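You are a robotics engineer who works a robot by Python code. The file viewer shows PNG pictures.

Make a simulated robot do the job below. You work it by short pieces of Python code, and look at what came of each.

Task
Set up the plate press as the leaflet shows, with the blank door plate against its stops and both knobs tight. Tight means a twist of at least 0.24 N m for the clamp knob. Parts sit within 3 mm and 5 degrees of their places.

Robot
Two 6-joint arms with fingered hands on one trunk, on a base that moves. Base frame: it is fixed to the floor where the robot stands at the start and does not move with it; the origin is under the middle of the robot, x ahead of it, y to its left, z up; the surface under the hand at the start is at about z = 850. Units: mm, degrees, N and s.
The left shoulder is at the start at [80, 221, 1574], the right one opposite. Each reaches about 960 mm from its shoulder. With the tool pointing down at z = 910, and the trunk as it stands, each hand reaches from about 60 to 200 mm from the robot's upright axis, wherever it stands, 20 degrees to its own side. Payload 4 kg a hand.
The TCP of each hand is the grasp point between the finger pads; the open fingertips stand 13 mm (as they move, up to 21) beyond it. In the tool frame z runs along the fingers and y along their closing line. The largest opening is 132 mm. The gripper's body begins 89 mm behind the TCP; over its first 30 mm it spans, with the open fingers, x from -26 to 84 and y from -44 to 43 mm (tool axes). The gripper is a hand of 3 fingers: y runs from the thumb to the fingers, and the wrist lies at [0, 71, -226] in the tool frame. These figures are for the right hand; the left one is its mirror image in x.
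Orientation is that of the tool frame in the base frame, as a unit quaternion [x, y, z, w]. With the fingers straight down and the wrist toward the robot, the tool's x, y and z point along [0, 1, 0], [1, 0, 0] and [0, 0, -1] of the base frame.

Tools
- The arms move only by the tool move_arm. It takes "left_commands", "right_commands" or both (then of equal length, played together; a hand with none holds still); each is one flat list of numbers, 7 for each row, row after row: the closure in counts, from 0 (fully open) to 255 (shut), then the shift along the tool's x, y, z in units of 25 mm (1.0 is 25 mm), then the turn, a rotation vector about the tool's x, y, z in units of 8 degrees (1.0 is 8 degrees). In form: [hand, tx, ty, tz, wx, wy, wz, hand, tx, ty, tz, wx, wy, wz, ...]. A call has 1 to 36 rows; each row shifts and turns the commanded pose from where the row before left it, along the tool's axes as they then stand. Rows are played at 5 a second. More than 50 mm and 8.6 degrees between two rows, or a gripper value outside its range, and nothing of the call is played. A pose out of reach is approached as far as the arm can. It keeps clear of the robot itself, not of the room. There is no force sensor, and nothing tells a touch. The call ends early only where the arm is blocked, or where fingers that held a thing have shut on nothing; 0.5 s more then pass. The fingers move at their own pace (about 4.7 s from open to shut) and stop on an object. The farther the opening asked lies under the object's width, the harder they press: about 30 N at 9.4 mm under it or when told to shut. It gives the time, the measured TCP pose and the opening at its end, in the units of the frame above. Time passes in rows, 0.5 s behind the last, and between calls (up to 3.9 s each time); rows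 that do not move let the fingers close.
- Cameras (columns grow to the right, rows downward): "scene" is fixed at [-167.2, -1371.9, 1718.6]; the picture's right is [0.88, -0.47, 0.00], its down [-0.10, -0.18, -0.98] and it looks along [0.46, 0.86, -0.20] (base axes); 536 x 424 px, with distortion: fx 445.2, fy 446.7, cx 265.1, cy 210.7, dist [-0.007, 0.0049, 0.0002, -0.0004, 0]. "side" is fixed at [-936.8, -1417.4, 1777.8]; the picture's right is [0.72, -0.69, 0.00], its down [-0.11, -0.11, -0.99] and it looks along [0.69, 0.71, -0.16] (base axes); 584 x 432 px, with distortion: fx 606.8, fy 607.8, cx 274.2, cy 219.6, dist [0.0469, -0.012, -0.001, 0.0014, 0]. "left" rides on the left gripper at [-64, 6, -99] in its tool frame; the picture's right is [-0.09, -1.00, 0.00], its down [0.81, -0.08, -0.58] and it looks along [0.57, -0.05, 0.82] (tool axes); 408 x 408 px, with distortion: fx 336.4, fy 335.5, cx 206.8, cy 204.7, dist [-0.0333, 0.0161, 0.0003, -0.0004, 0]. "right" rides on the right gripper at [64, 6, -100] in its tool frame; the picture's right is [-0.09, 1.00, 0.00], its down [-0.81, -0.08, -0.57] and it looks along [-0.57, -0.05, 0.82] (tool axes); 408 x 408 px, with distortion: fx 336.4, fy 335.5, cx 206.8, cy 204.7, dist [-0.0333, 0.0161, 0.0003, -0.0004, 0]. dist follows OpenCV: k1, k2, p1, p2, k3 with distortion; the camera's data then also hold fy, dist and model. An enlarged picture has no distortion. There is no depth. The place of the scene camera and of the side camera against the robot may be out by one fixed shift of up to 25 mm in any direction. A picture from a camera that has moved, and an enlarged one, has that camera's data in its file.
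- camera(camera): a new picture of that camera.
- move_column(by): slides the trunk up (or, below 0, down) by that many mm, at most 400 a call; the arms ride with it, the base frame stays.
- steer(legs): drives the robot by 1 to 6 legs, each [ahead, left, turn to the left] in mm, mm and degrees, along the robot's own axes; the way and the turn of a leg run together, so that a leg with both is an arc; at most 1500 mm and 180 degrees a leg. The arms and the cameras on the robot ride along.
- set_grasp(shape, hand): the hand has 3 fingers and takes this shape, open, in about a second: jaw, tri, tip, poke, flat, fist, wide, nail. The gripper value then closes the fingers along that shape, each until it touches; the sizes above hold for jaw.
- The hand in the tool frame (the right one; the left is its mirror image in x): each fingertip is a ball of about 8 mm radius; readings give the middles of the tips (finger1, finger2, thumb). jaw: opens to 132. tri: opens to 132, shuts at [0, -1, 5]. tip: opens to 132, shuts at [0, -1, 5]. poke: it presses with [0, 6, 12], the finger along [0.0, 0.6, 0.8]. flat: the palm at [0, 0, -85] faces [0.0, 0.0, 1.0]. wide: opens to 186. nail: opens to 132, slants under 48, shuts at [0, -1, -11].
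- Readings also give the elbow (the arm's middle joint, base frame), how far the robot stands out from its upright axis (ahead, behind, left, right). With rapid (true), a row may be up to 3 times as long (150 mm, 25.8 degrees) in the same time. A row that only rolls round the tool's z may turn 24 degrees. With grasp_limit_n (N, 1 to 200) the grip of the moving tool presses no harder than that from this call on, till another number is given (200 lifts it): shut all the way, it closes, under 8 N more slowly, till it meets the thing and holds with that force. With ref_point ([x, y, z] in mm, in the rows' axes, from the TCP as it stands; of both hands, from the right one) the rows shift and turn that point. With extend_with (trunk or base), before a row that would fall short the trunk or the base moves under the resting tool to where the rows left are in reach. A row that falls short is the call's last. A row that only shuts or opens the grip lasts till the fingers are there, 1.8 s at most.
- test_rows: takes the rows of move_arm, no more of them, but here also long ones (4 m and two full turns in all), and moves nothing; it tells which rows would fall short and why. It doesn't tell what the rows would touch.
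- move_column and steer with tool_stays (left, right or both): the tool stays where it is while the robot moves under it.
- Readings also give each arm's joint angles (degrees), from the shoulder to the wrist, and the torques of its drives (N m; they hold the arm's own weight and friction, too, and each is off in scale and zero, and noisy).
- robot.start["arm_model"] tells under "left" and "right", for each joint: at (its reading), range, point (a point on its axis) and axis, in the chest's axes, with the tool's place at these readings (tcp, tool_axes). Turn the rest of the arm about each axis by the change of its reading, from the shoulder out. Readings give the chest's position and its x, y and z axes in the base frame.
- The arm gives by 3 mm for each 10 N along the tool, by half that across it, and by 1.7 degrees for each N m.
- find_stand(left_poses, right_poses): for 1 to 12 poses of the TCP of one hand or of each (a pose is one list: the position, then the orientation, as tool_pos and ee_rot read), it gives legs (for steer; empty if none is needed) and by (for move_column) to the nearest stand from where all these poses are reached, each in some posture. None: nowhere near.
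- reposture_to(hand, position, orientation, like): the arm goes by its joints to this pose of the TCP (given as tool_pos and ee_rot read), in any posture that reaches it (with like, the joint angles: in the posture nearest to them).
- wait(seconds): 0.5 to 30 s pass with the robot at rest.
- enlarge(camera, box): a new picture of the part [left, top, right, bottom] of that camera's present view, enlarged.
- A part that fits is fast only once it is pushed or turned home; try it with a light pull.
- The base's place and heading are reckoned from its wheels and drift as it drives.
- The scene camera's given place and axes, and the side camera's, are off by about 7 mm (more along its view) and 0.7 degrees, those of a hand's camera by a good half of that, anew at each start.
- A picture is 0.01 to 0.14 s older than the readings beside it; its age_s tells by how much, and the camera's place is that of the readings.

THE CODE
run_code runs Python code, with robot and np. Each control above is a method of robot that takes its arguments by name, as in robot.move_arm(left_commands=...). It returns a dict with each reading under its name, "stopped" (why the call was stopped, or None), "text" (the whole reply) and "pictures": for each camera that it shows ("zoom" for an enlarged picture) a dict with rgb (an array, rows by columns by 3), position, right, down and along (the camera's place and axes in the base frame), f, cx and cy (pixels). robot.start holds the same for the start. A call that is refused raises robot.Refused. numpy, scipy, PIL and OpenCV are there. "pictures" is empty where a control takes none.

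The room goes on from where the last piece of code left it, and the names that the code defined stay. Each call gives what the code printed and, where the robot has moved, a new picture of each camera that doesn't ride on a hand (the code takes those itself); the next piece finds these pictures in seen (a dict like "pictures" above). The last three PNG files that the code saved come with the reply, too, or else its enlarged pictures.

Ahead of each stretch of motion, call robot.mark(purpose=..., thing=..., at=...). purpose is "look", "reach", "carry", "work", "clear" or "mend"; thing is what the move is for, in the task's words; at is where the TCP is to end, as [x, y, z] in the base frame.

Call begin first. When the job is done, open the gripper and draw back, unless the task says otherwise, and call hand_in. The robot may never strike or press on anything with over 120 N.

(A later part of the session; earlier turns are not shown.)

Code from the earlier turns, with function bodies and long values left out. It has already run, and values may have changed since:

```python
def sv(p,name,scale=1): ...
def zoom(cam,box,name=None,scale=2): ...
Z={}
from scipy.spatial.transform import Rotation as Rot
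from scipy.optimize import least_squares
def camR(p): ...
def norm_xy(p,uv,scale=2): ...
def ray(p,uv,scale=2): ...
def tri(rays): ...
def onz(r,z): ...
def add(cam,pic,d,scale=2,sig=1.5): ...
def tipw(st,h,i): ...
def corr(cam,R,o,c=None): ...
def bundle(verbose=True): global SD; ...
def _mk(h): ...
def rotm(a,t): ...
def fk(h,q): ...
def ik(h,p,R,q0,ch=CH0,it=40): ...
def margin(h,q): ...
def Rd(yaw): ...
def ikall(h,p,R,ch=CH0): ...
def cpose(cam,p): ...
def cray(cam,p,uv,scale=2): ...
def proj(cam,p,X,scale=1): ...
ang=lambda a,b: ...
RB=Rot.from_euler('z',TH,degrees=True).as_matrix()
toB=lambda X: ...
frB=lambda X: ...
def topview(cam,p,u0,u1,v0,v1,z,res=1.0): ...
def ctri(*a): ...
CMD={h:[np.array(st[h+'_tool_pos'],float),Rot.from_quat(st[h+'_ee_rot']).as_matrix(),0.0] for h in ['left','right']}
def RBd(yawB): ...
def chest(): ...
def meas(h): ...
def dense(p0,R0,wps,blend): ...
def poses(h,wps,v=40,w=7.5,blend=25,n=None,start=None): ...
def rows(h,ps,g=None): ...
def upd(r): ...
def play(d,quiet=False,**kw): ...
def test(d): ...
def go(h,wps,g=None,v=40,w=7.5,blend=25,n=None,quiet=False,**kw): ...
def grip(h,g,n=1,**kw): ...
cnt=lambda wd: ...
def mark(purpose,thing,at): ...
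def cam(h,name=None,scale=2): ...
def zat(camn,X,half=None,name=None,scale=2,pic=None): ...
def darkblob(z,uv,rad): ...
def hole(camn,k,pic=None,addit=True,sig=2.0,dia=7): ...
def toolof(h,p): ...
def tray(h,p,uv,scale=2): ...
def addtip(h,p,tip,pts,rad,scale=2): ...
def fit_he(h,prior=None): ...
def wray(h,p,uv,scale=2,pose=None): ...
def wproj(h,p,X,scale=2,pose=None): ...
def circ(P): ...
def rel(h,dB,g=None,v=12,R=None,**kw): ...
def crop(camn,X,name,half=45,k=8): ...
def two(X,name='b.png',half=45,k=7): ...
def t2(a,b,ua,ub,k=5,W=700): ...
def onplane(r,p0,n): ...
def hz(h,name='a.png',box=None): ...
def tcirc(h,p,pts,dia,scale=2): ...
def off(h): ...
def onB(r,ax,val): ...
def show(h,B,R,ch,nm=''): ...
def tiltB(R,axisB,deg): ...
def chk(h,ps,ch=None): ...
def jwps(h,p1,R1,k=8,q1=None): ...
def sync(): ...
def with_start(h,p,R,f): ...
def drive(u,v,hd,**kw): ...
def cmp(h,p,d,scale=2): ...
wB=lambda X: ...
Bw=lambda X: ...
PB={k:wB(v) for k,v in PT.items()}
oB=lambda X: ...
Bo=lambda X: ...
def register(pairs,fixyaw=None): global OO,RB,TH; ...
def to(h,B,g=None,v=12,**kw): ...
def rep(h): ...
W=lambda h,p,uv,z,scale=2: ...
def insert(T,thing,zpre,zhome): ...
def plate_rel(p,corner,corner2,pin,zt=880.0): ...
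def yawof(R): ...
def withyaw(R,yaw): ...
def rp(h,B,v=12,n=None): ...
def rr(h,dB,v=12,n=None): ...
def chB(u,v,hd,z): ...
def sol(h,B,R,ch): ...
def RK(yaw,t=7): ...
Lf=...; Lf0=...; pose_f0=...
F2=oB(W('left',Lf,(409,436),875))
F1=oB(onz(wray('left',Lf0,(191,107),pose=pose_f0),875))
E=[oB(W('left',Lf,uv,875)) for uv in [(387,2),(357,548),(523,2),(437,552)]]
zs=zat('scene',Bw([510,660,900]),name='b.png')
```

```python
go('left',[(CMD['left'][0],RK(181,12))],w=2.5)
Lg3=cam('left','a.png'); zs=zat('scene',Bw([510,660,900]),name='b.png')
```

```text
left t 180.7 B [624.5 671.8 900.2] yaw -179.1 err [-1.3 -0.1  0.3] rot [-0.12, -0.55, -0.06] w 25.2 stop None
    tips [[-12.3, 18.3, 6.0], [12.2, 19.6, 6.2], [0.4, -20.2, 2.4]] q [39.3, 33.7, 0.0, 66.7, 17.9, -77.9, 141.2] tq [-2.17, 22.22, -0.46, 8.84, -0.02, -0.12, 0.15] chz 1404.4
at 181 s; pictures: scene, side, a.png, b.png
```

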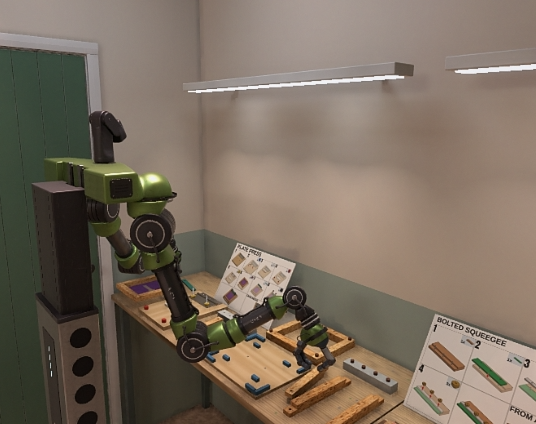

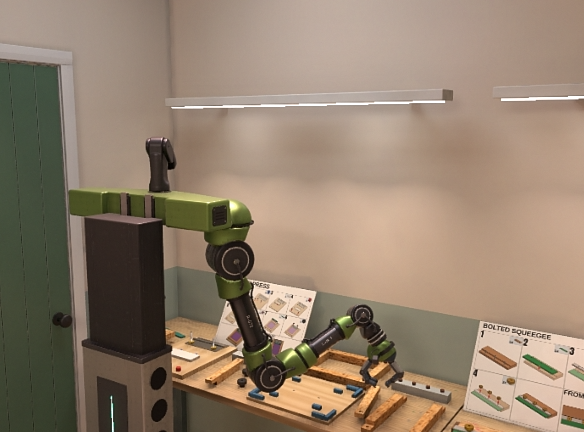

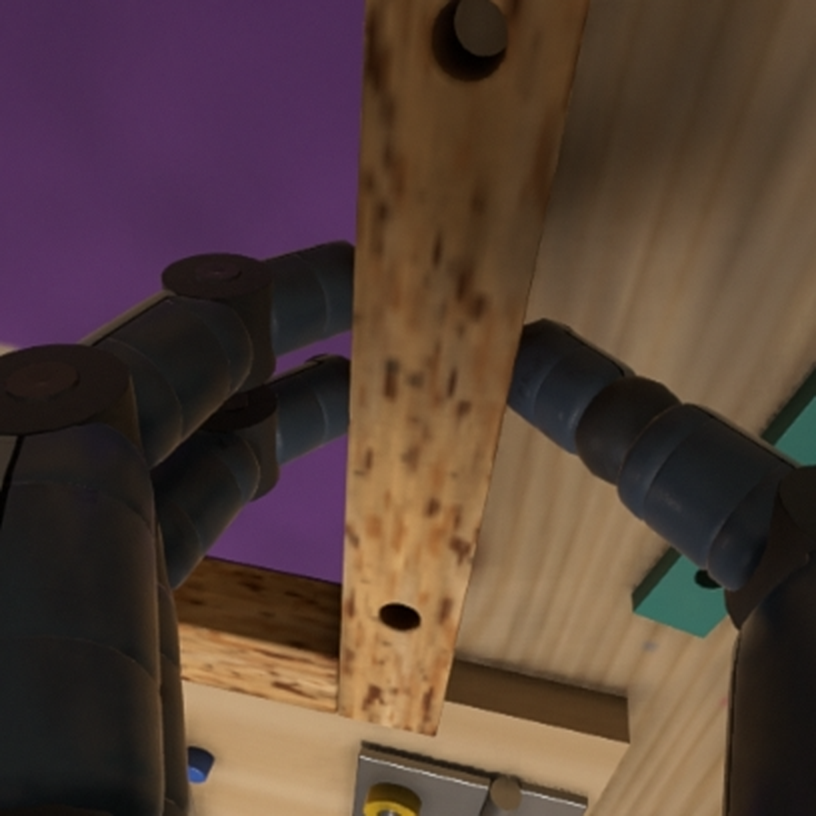

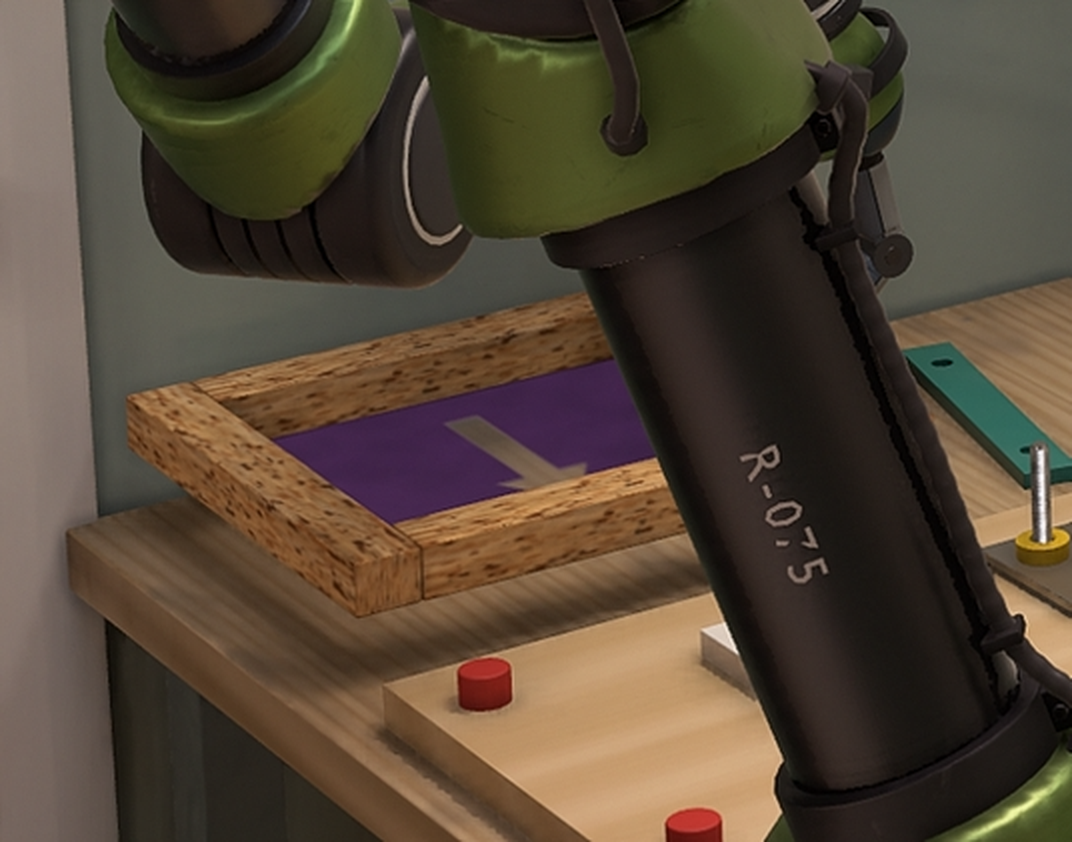

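```python
def fitpose(hobs,fobs,x0,lines=(),sigf=0.8):
    # hobs: (pic,uv,model) from the left hand camera; fobs: (cam,pic,uv,model,scale); result in bench coordinates
    rs=[]
    for p,uv,m in hobs: o,d=wray('left',p,uv); rs.append((oB(o),toB(d),np.array(m,float),0.3,0))
    for c,p,uv,m,s in fobs: o,d=cray(c,p,uv,s); rs.append((wB(o),wB(d),np.array(m,float),sigf,1))
    ls=[(oB(wray('left',p,uv)[0]),toB(wray('left',p,uv)[1]),np.array(m,float),np.array(dr,float)) for p,uv,m,dr in lines]
    def res(x):
        R=Rot.from_rotvec(np.radians(x[3:6])).as_matrix(); out=[x[6:9]/1.5]
        for o,d,m,s,f in rs: out.append(np.cross(x[:3]+f*x[6:9]+R@m-o,d)/s)
        for o,d,m,dr in ls: n=np.cross(d,R@dr); out.append([(x[:3]+R@m-o)@n/np.linalg.norm(n)/0.3])
        return np.concatenate(out)
    s=least_squares(res,np.r_[x0,0,0,0,0,0,0]); print('pose',s.x[:3],'rot',np.round(s.x[3:6],2).tolist(),'camshift',s.x[6:],'max res',np.abs(s.fun).max().round(1))
    return s.x[:3],Rot.from_rotvec(np.radians(s.x[3:6])).as_matrix()
fp,fR=fitpose([(Lg3,(469,39),(0,60,0)),(Lg3,(399,617),(0,-60,0)),(Lg3,(436,736),(13.6,-108.5,0)),(Lg3,(339,714),(-13.6,-108.5,0))],
 [('scene',zs,(127,395),(-244,108.5,0),2),('scene',zs,(355,563),(-244,-108.5,0),2),('scene',zs,(358,617),(-244,-108.5,-23.5),2)],[625,666,905],
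 lines=[(Lg3,(184,684),(0,-108.5,0),(1,0,0)),(Lg3,(365,2),(-13.6,0,0),(0,1,0)),(Lg3,(589,2),(13.6,0,0),(0,1,0))])
def handfor(fp,fR,target,tR=np.eye(3)):
    # commanded pose that takes the held thing from (fp,fR) to (target,tR), all in bench coordinates
    dR=tR@fR.T; pm=oB(meas('left')[0]); p1=np.array(target,float)+dR@(pm-fp)
    return CMD['left'][0]+frB(p1-pm),RB@dR@RB.T@CMD['left'][1]
p1,R1=handfor(fp,fR,[631.5,393,922.6+23.5+14]); print(oB(p1))
wl=[(CMD['left'][0]+[0,0,58],R1),(p1,R1)]
pl=poses('left',wl,v=22,blend=20); chk('left',pl); print([oB(p[0]) for p in pl[:6]]); r=test({'left':(pl,None)})
```

```text
pose [624.3 664.9 905.3] rot [1.07, 1.47, 0.99] camshift [-0.2 -1.2 -2.8] max res 2.1
[633.3 399.9 954.6]
left [30, 30, 29, 27, 25, 23, 21, 18, 16, 14, 12, 10, 8, 5, 3, 3] [ 13.  18. 101.   7. -90. 169.]
[array([625.8, 671.9, 910.9]), array([625.8, 671.9, 933. ]), array([625.9, 666.4, 953.3]), array([626.5, 644.7, 957.6]), array([627.1, 623. , 957.3]), array([627.7, 601.2, 957. ])]
every row is in reach
left fingertips at the last pose, as now bent (base frame): [[515.0, 530.0, 951.0], [519.0, 506.0, 952.0], [555.0, 526.0, 949.0]]
at 181 s; pictures: scene, side
```

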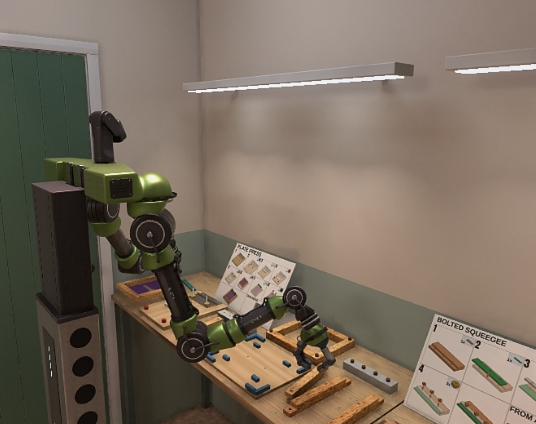

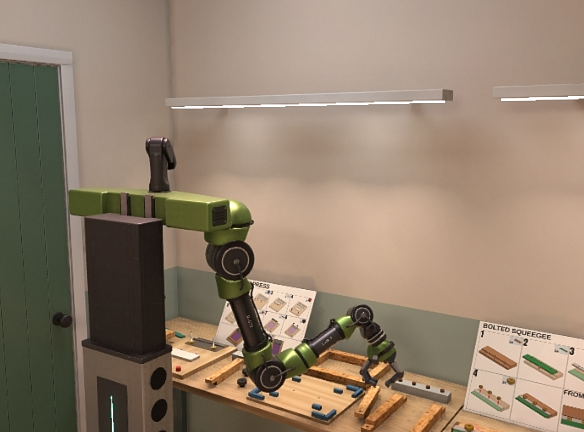

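```python
fR=Rot.from_rotvec(np.radians([1.0,0.2,1.0])).as_matrix()
p1,R1=handfor(fp,fR,[631.5,393,922.6+23.5+14])
wl=[(CMD['left'][0]+[0,0,58],R1),(p1,R1)]
go('left',wl,v=22,blend=20)
Lg4=cam('left','a.png'); zd=zat('side',Bw([520,390,930]),name='b.png'); zs=zat('scene',Bw([520,390,930]),name='c.png')
```

```text
left t 185.2 B [632.8 399.3 954.8] yaw 180.0 err [-0.4 -0.6  0.2] rot [-0.24, -0.15, 0.25] w 23.8 stop None
    tips [[-12.3, 17.7, 5.3], [12.7, 16.4, 4.5], [-0.8, -21.8, 3.0]] q [12.6, 18.0, 0.0, 100.8, 7.1, -91.2, 169.6] tq [-1.06, 17.55, -0.65, 8.37, 0.03, 0.03, 0.07] chz 1403.9
at 185 s; pictures: scene, side, a.png, b.png, c.png
```

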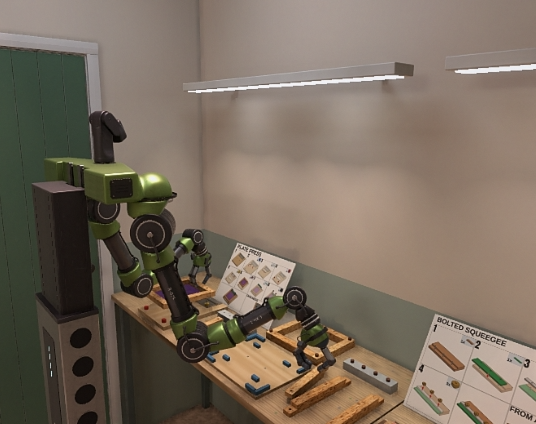

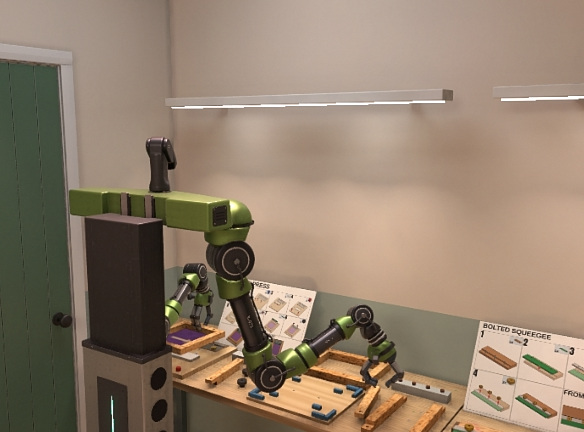

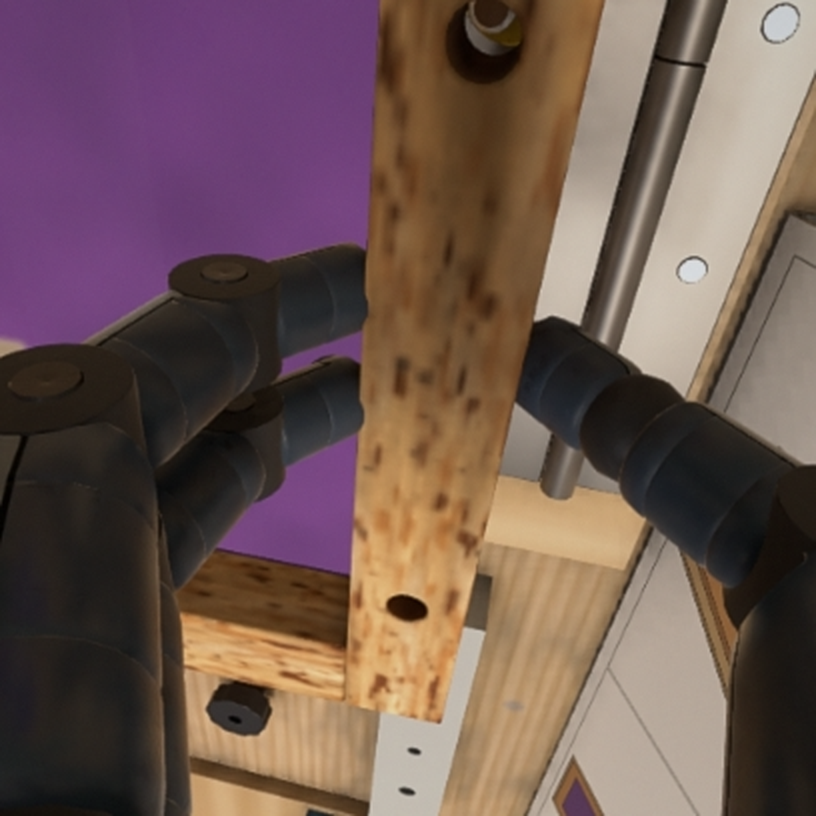

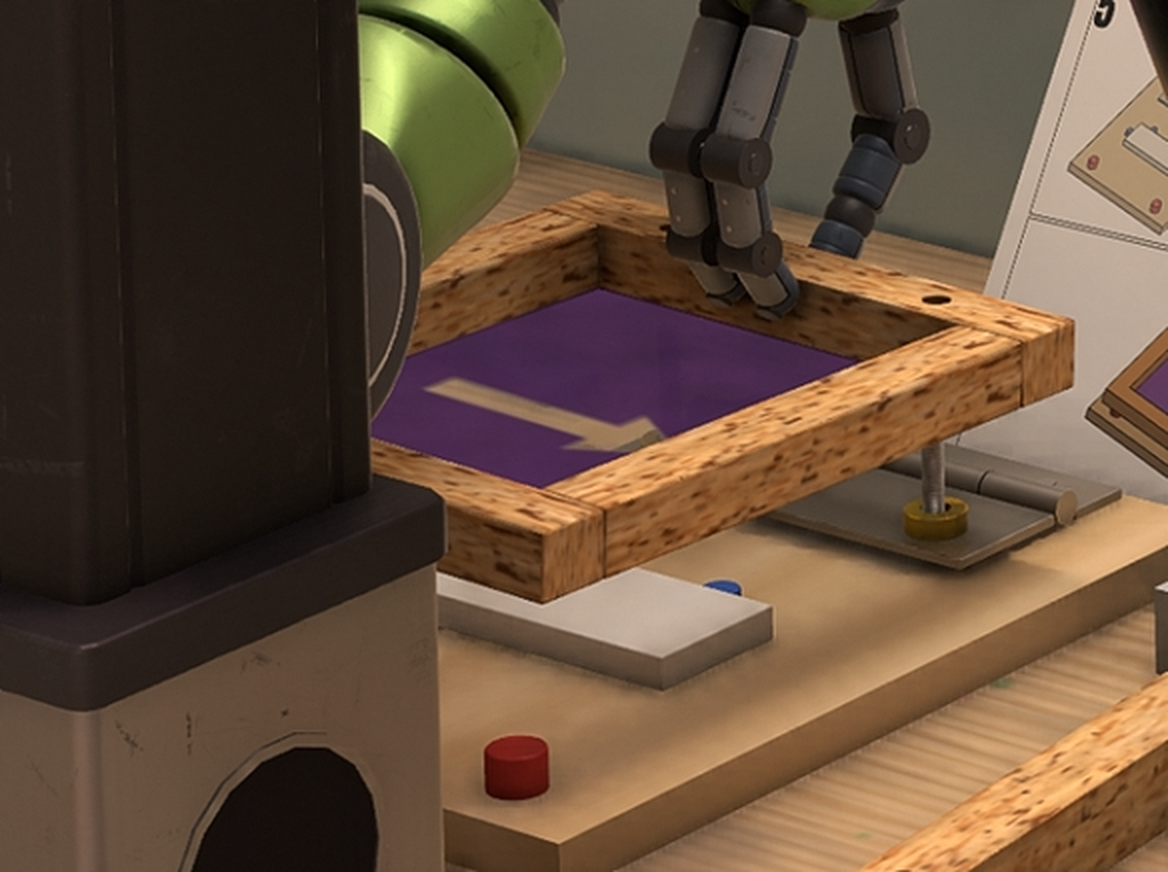

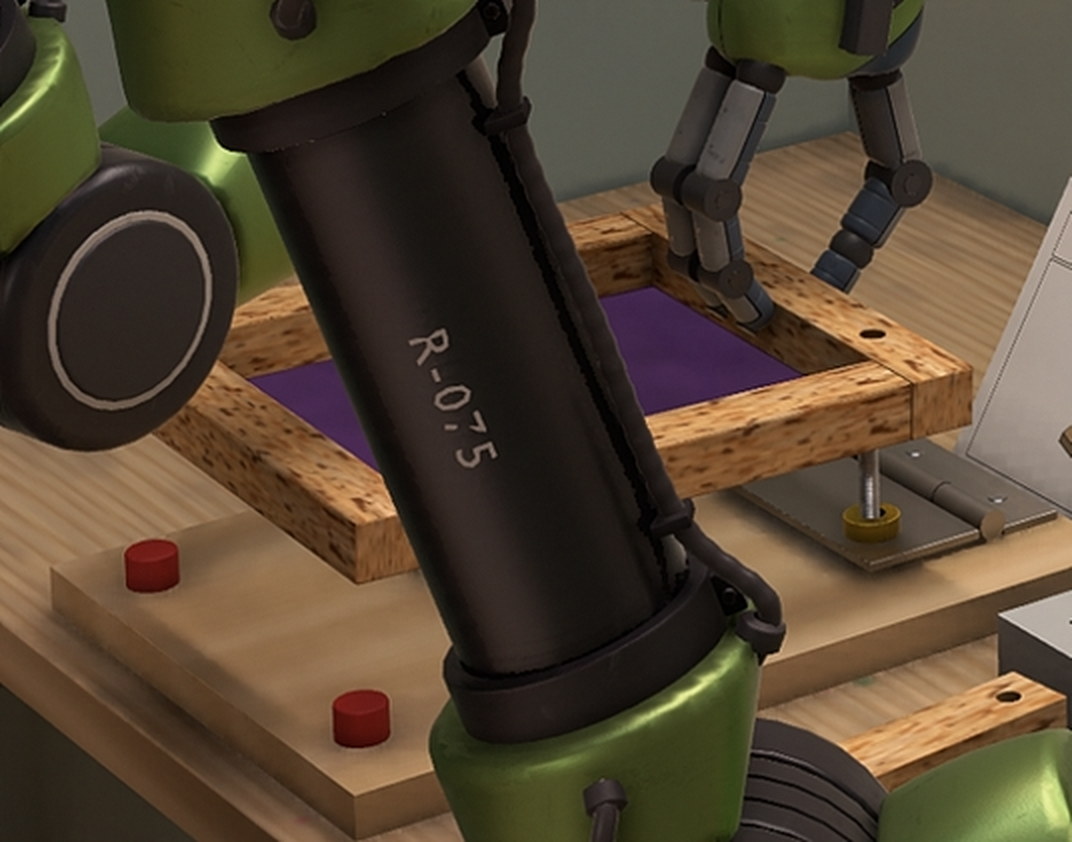

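```python
for nm,us,ud in [('hole R',(872,334),(936,299)),('RRt',(972,368),(1074,319)),('RRb',(972,425),(1074,387)),('FRt',(356,526),(541,533)),('FRb',(358,583),(543,603)),('inL',(652,232),(599,224)),('studR base',(871,516),(935,513))]:
    x,e=tri([cray('scene',zs,us),cray('side',zd,ud)]); print(nm,wB(x),e)
zh=zoom('left',[208,0,276,68],'a.png')
fp,fR=fitpose([(Lg4,(483,41),(0,60,0)),(Lg4,(406,607),(0,-60,0)),(Lg4,(441,723),(13.6,-108.5,0)),(Lg4,(344,700),(-13.6,-108.5,0))],
 [('scene',zs,(872,334),(0,-60,0),2),('side',zd,(936,299),(0,-60,0),2),('scene',zs,(972,368),(13.6,-108.5,0),2),('side',zd,(1074,319),(13.6,-108.5,0),2),
  ('scene',zs,(356,526),(-244,-108.5,0),2),('side',zd,(541,533),(-244,-108.5,0),2),('side',zd,(596,190),(13.6,108.5,0),2),('side',zd,(599,224),(-13.6,81.3,0),2),('scene',zs,(652,232),(-13.6,81.3,0),2)],[631,393,960],
 lines=[(Lg4,(186,666),(0,-108.5,0),(1,0,0)),(Lg4,(379,2),(-13.6,0,0),(0,1,0)),(Lg4,(603,2),(13.6,0,0),(0,1,0))])
print('hole bottoms',fp+fR@[0,60,-23.5],fp+fR@[0,-60,-23.5])
print('stud L',oB(W('left',Lg4,(490,12),922.6)))
```

```text
hole R [633.4 331.5 956.7] [0.0, 0.0]
RRt [646.3 281.6 955.5] [0.3, 0.3]
RRb [646.4 282.1 931.7] [0.1, 0.1]
FRt [388.3 284.3 960.8] [0.4, 0.4]
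FRb [388.3 284.4 938.7] [0.2, 0.2]
inL [619.3 472.9 960.5] [0.1, 0.1]
studR base [632.3 332.7 880.8] [0.4, 0.4]
pose [633.8 392.5 958.3] rot [1.33, 1.28, -0.18] camshift [-0.6 -0.9 -0.3] max res 1.4
hole bottoms [633.5 453.1 936.2] [633.1 333.1 933.4]
stud L [630.9 452.3 922.6]
at 185 s; pictures: a.png
```

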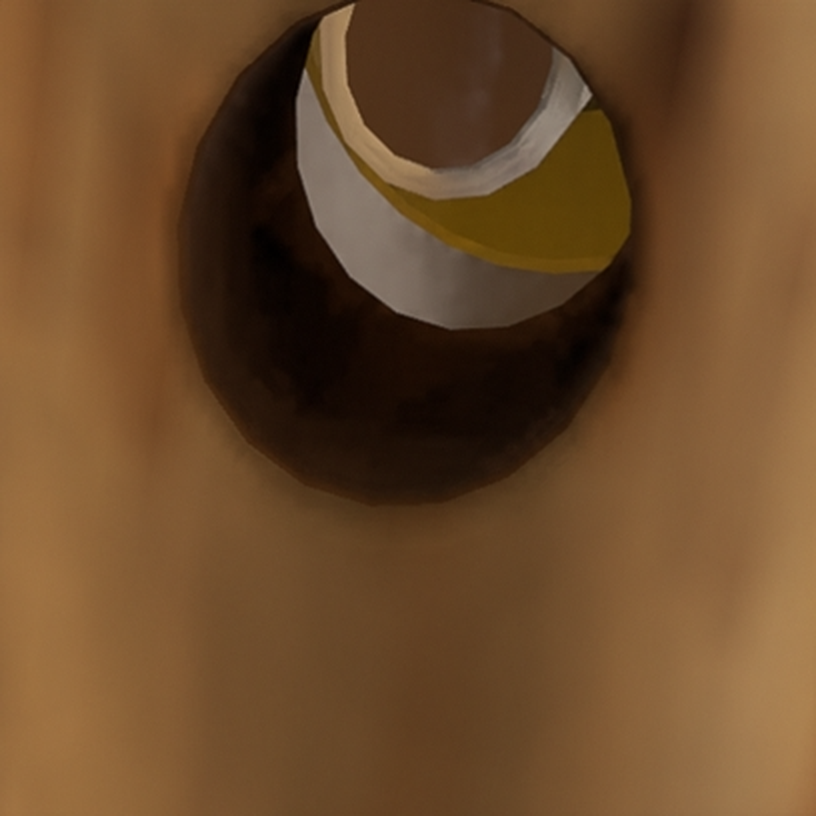

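```python
hb,dh=circ([W('left',zh,uv,936.2) for uv in [(296,130),(313,222),(350,277),(398,312),(455,329),(510,325),(565,303),(303,72)]])
sL,ds=circ([W('left',zh,uv,922.6) for uv in [(346,50),(360,122),(395,155),(440,169),(500,152),(535,112),(553,60)]])
print(oB(hb),dh,oB(sL),ds)
dL=(oB(sL)-oB(hb))[:2]; dR_=np.array([-1.0,0.6]); print(dL)
yawc=np.degrees(-(dL[0]-dR_[0])/120); mid=fp+fR@[0,0,-23.5]; tb=np.r_[mid[:2]+(dL+dR_)/2,925.5]
tR=Rot.from_rotvec(np.radians([-0.2,0.8,-0.18+yawc])).as_matrix(); print(yawc,tb)
p1,R1=handfor(fp,fR,tb+tR@[0,0,23.5],tR)
go('left',[(p1,R1)],v=5)
Lg5=cam('left','c.png'); zh=zoom('left',[208,0,276,68],'a.png'); a,b=two(Bw([632,332,920]),half=70,k=4)
```

```text
[633.4 452.5 936.2] 9.706342558108968 [631.1 452.8 922.6] 6.07052036821493
[-2.3  0.3]
0.6262830469003638 [631.6 393.6 925.5]
left t 186.4 B [629.  400.1 945.9] yaw -179.8 err [-2.2 -0.9  0.8] rot [0.0, 0.15, 0.07] w 23.8 stop None
    tips [[-12.3, 17.7, 5.3], [12.7, 16.4, 4.5], [-0.8, -21.8, 3.0]] q [13.4, 17.1, 0.0, 100.5, 8.3, -89.7, 169.8] tq [-1.43, 16.67, -1.36, 8.44, 0.03, 0.07, 0.09] chz 1403.9
at 186 s; pictures: scene, side, c.png, a.png, b.png
```

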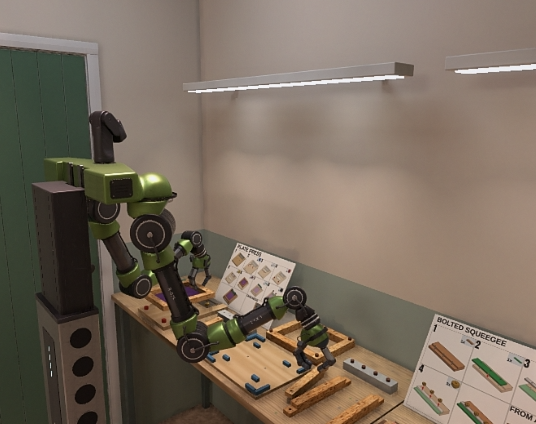

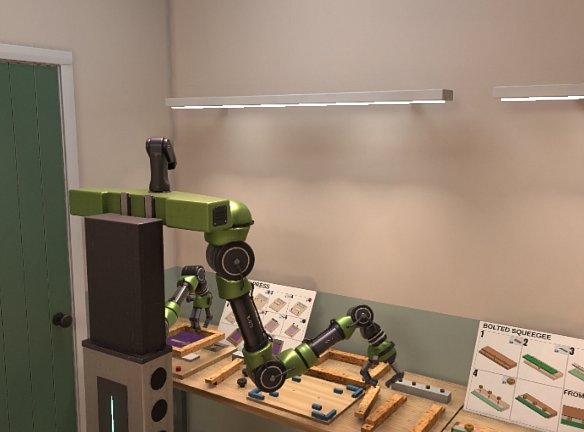

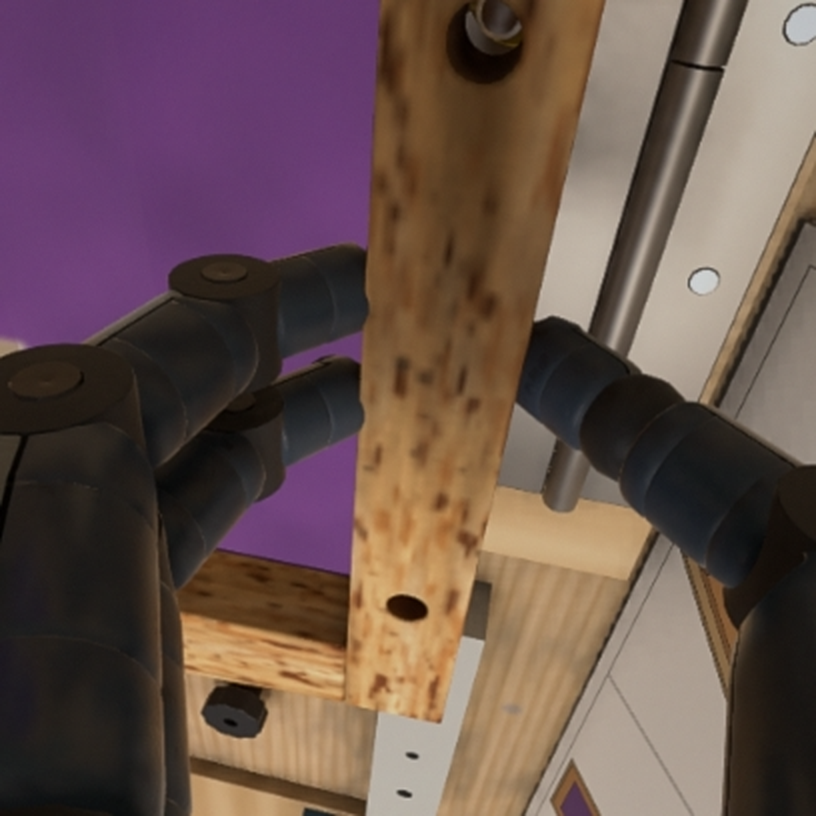

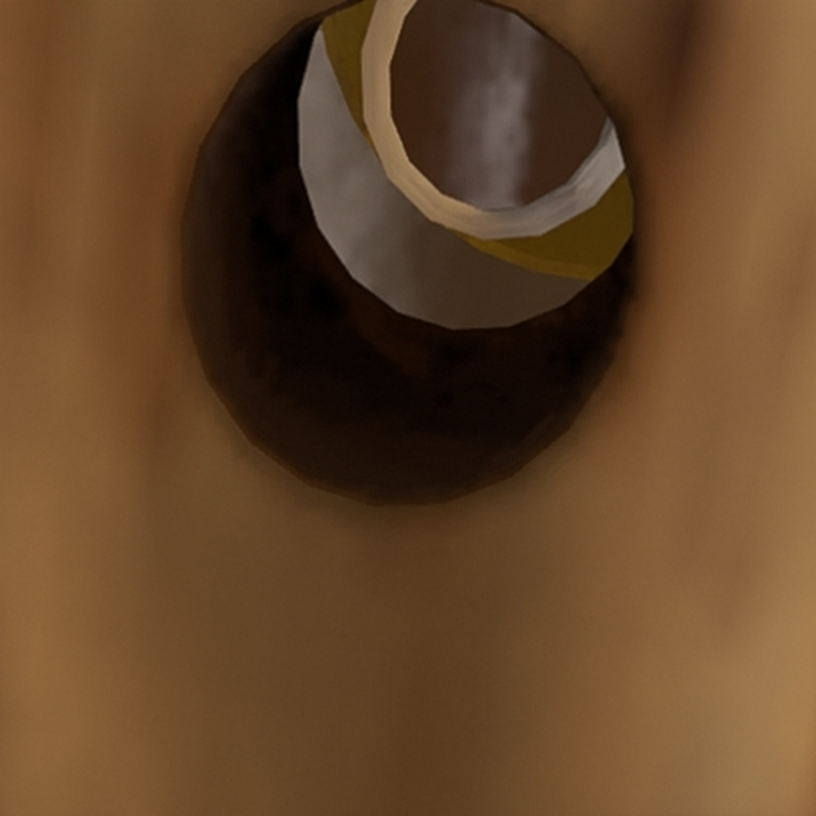

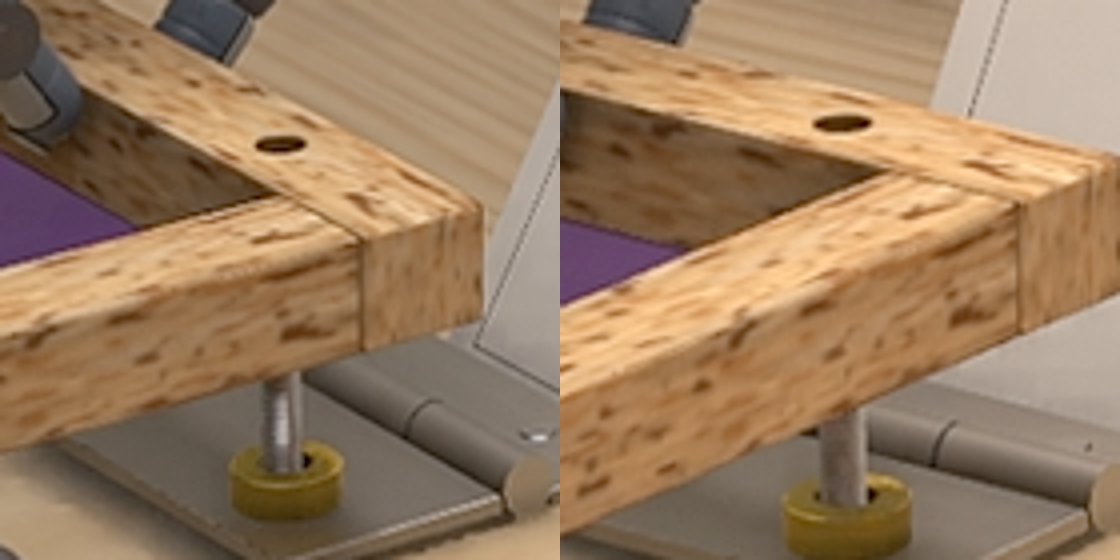

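```python
hb,dh=circ([W('left',zh,uv,926.2) for uv in [(298,130),(315,222),(352,277),(400,312),(456,329),(512,325),(567,303),(305,72)]])
sL,ds=circ([W('left',zh,uv,922.6) for uv in [(390,85),(398,35),(408,158),(440,192),(490,210),(530,204),(570,180),(600,143)]])
print(oB(hb),dh,oB(sL),ds)
hR=wB(t2(a,b,(280,144),(842,123),4,560)); sR=wB(t2(a,b,(283,461),(844,496),4,560)); print(hR,sR,PB['SRt'])
```

```text
[629.3 452.8 926.2] 9.688025111929722 [629.5 453.4 922.6] 6.113661400927407
[631.8 331.5 948.9] [631.8 332.5 882.8] [631.6 333.2 922.7]
at 186 s; pictures: none, as the robot has not moved
```

```python
p0,R0_=CMD['left'][:2]
pl=[(p0+frB([0.2,0.9,-dz]),R0_) for dz in (1,3,5.5,8.5,12,15)]
play({'left':(pl,None)})
Lg5=cam('left','a.png'); zd=zat('side',Bw([520,390,920]),name='b.png')
```

```text
left t 188.0 B [631.9 400.6 930.7] yaw -179.8 err [ 0.4 -1.3  0.6] rot [0.07, 0.06, 0.06] w 23.8 stop None
    tips [[-12.3, 17.7, 5.3], [12.7, 16.4, 4.5], [-0.8, -21.8, 3.0]] q [13.4, 16.4, 0.0, 98.9, 8.4, -87.4, 169.4] tq [-1.62, 15.59, -0.71, 8.91, 0.04, 0.2, 0.1] chz 1403.9
at 188 s; pictures: scene, side, a.png, b.png
```

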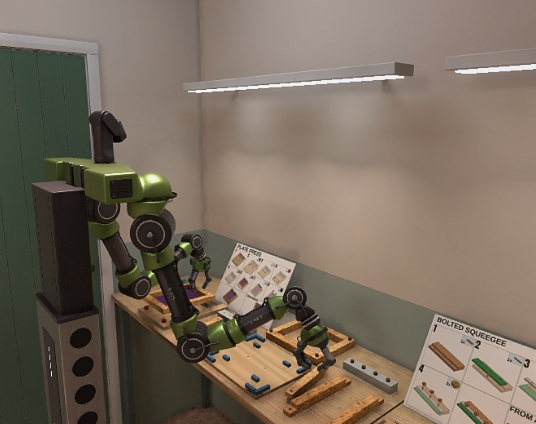

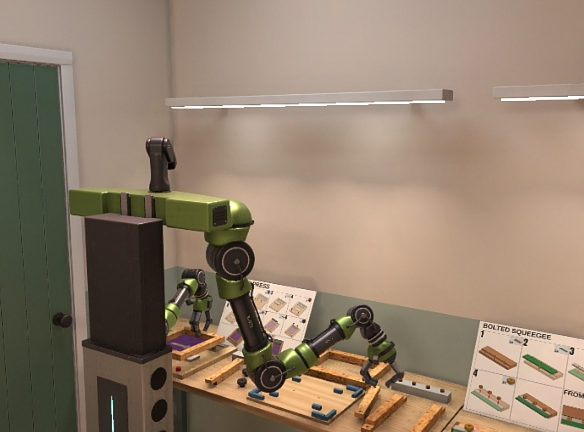

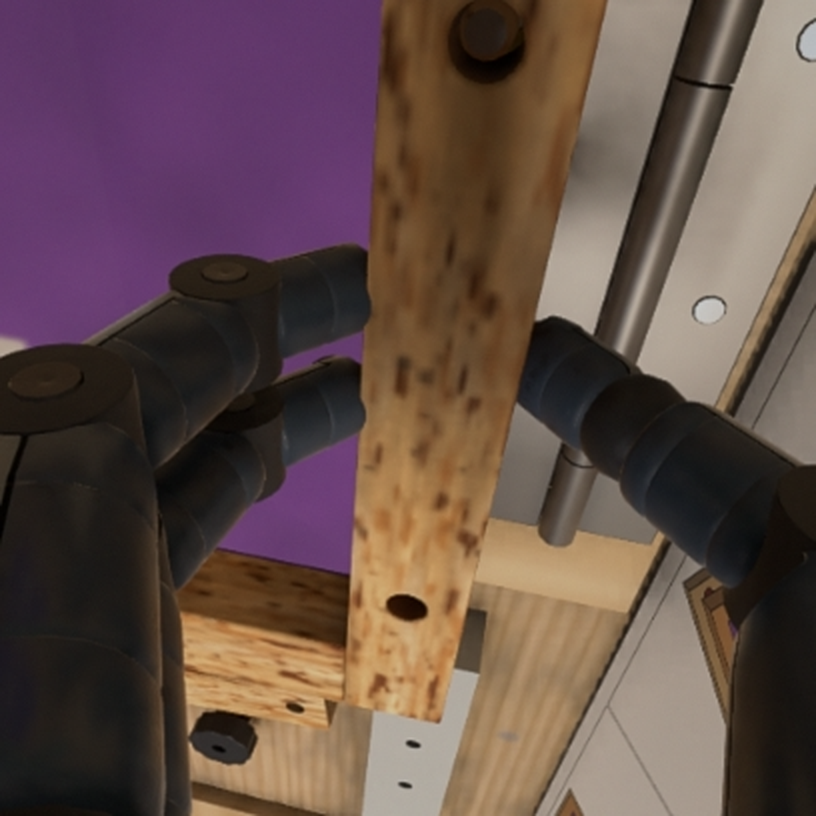

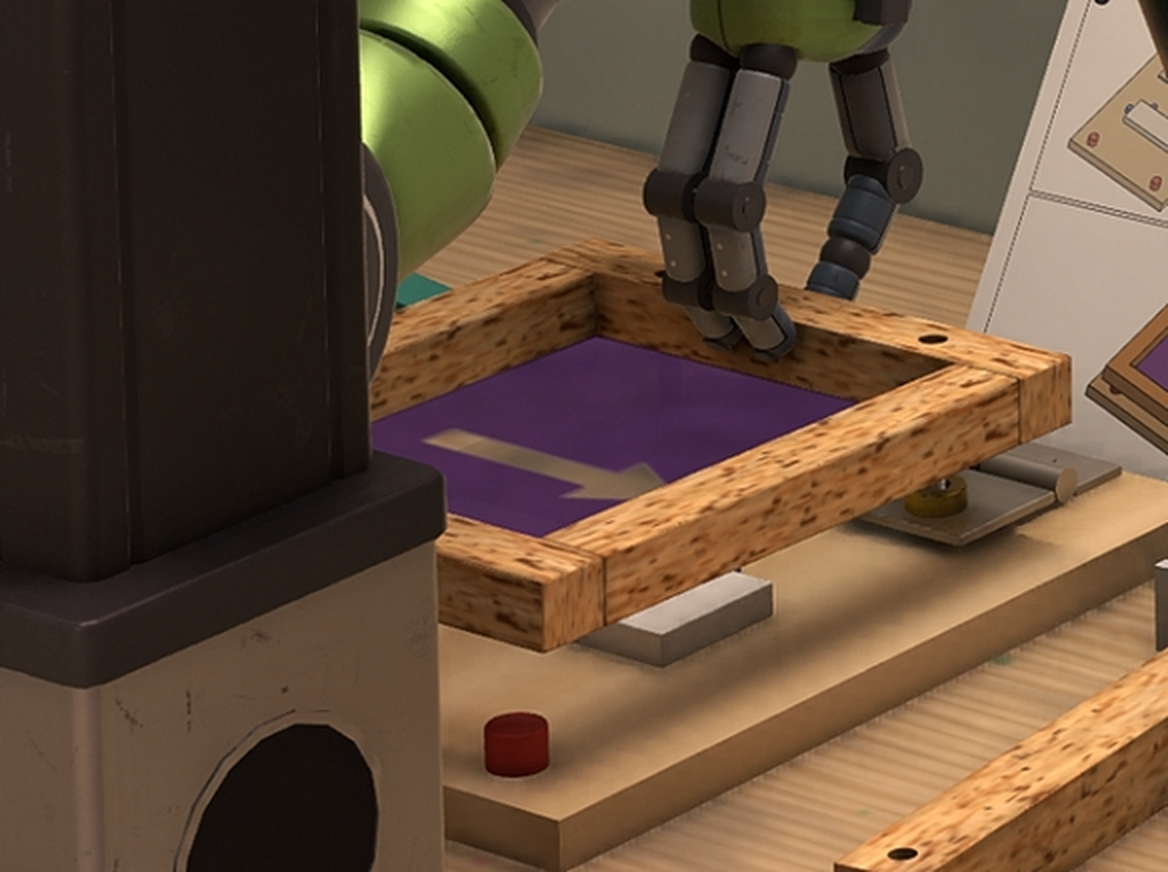

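```python
p0,R0_=CMD['left'][:2]
pl=[(p0+frB([-0.9,0,-dz]),tiltB(R0_,[0,1,0],-t)) for dz,t in ((3,0),(8,0),(14,0),(20,0),(25,0),(28,0.3),(30,0.8),(30.7,2.0))]
play({'left':(pl,None)})
Lg5=cam('left','a.png'); zd=zat('side',Bw([520,390,920]),name='b.png'); zs=zat('scene',Bw([520,390,920]),name='c.png')
```

```text
left t 190.2 B [630.7 401.5 903.3] yaw -179.9 err [ 0.1 -0.3  3.9] rot [0.01, -0.06, 0.01] w 24.5 stop None
    tips [[-12.3, 17.7, 5.3], [12.7, 16.4, 4.5], [-0.8, -21.8, 3.0]] q [13.8, 14.0, 0.0, 97.0, 9.1, -81.3, 168.3] tq [-1.44, 11.96, -0.93, 6.83, -0.07, 0.25, 0.03] chz 1404.4
at 190 s; pictures: scene, side, a.png, b.png, c.png
```

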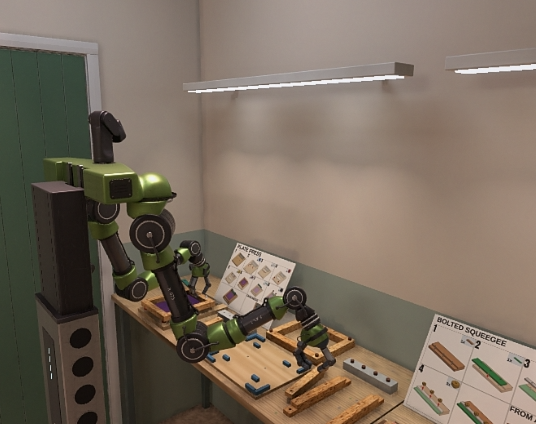

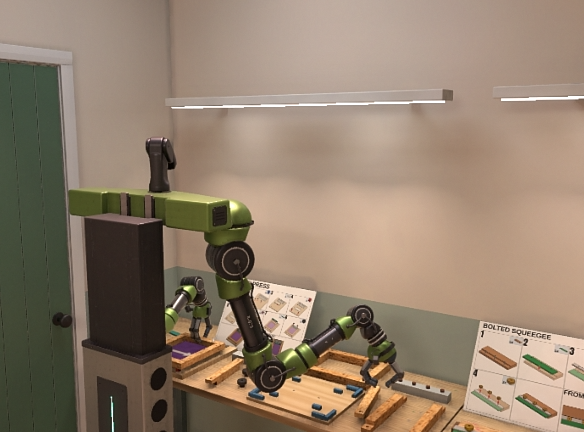

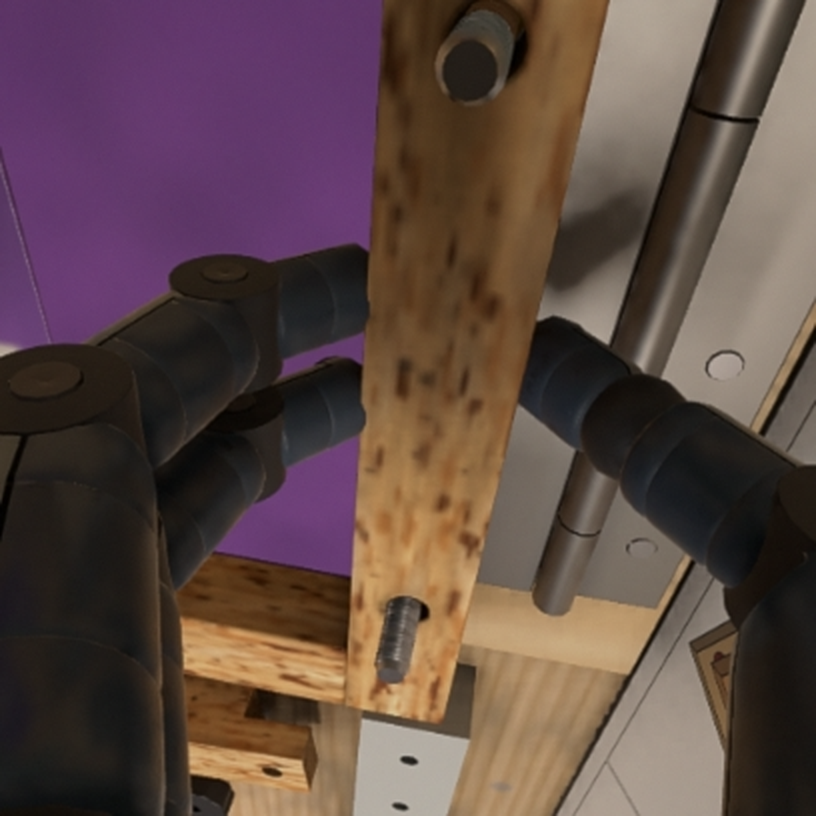

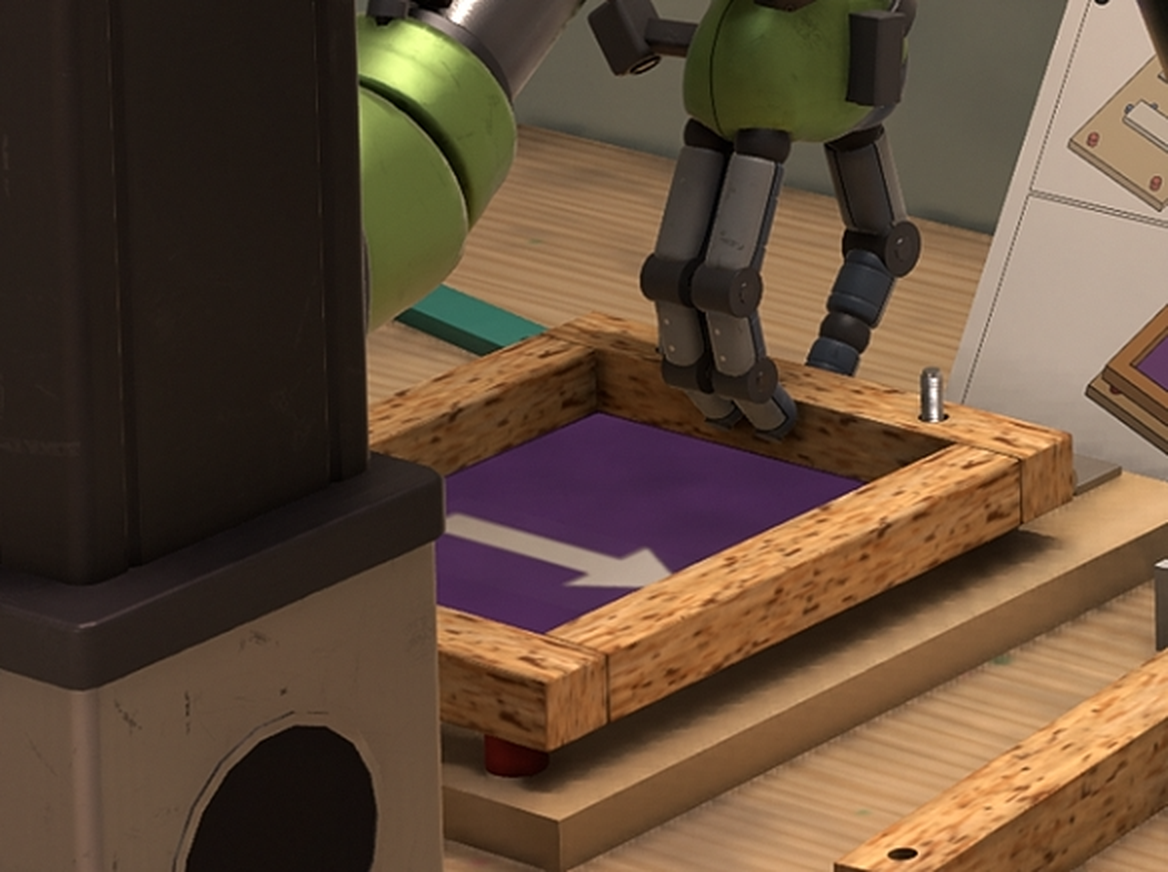

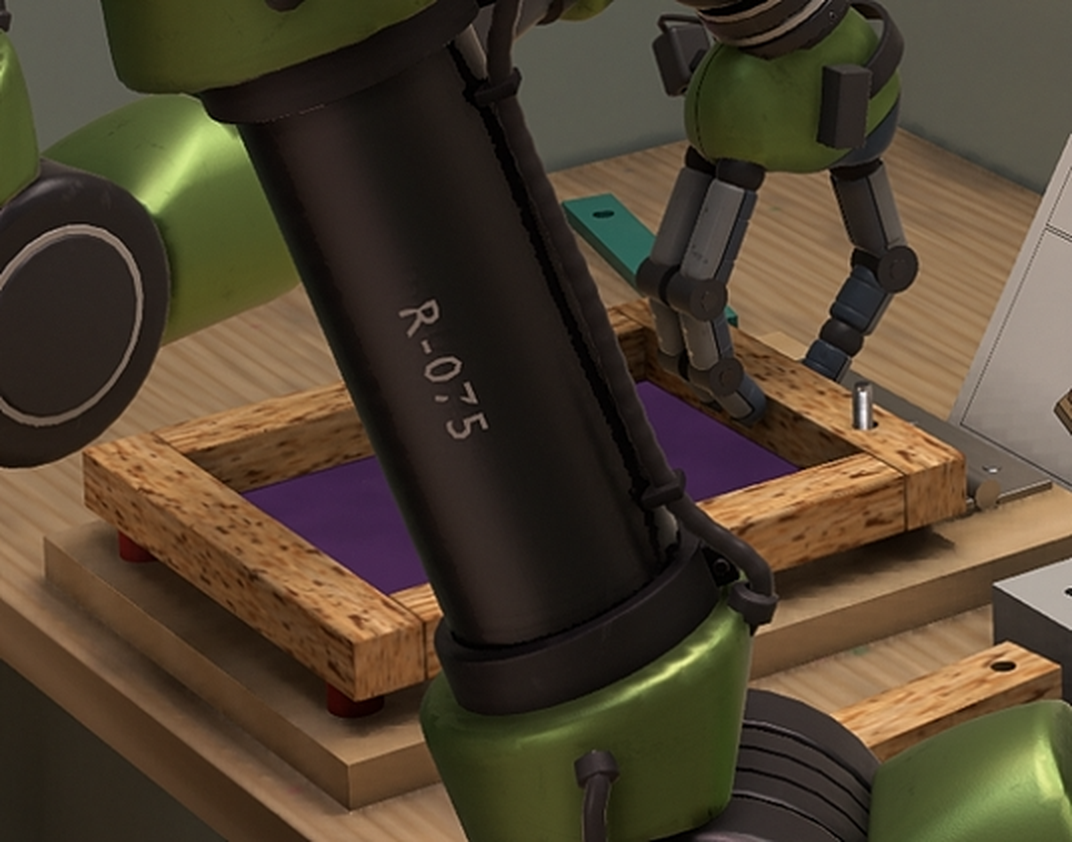

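```python
for nm,us,ud in [('RRt',(966,454),(1072,434)),('FRt',(353,643),(546,682)),('FRb',(357,701),(549,752)),('stud',(861,385),(932,370)),('hole',(866,426),(934,417))]:
    x,e=tri([cray('scene',zs,us),cray('side',zd,ud)]); print(nm,wB(x),e)
mark('clear','screen frame',Bo([635,402,950]))
p0,R0_=CMD['left'][:2]
play({'left':([(p0+[0,0,2.5],R0_),(p0+[0,0,2.5],R0_)],cnt(38))},quiet=True)
RG=RBd(168.4); Gc=(PB['G1']+PB['G2'])/2+[-1.5,1.5,0]
mark('reach','clamp bar',Bo([*Gc[:2],848]))
go('left',[(p0+frB([3,0,55]),None),(Bo([700,610,935]),RG)],blend=15)
upd(robot.set_grasp(shape='nail',hand='left')); CMD['left'][2]=0
Lb0=cam('left','a.png'); zd=zat('side',Bw([520,390,920]),name='b.png'); zs=zat('scene',Bw([520,390,920]),name='c.png')
```

```text
RRt [647.5 284.4 906.2] [0.3, 0.3]
FRt [386.5 282.5 906.1] [0.1, 0.1]
FRb [387.5 283.  883.2] [0.2, 0.2]
stud [630.5 331.5 924.1] [0.0, 0.0]
hole [633.9 333.8 905.7] [0.2, 0.2]
left t 193.3 B [699.5 609.1 934.9] yaw 168.5 err [-0.5 -0.9 -0.1] rot [0.03, 0.16, 0.12] w 37.2 stop None
    tips [[-12.6, 26.8, 5.8], [11.6, 26.9, 5.2], [-0.6, -28.9, 4.0]] q [33.7, 33.4, 0.0, 71.6, 28.2, -76.2, 134.9] tq [-0.87, 20.02, -0.78, 8.85, 0.32, 0.46, 0.02] chz 1405.2
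at 194 s; pictures: scene, side, a.png, b.png, c.png
```

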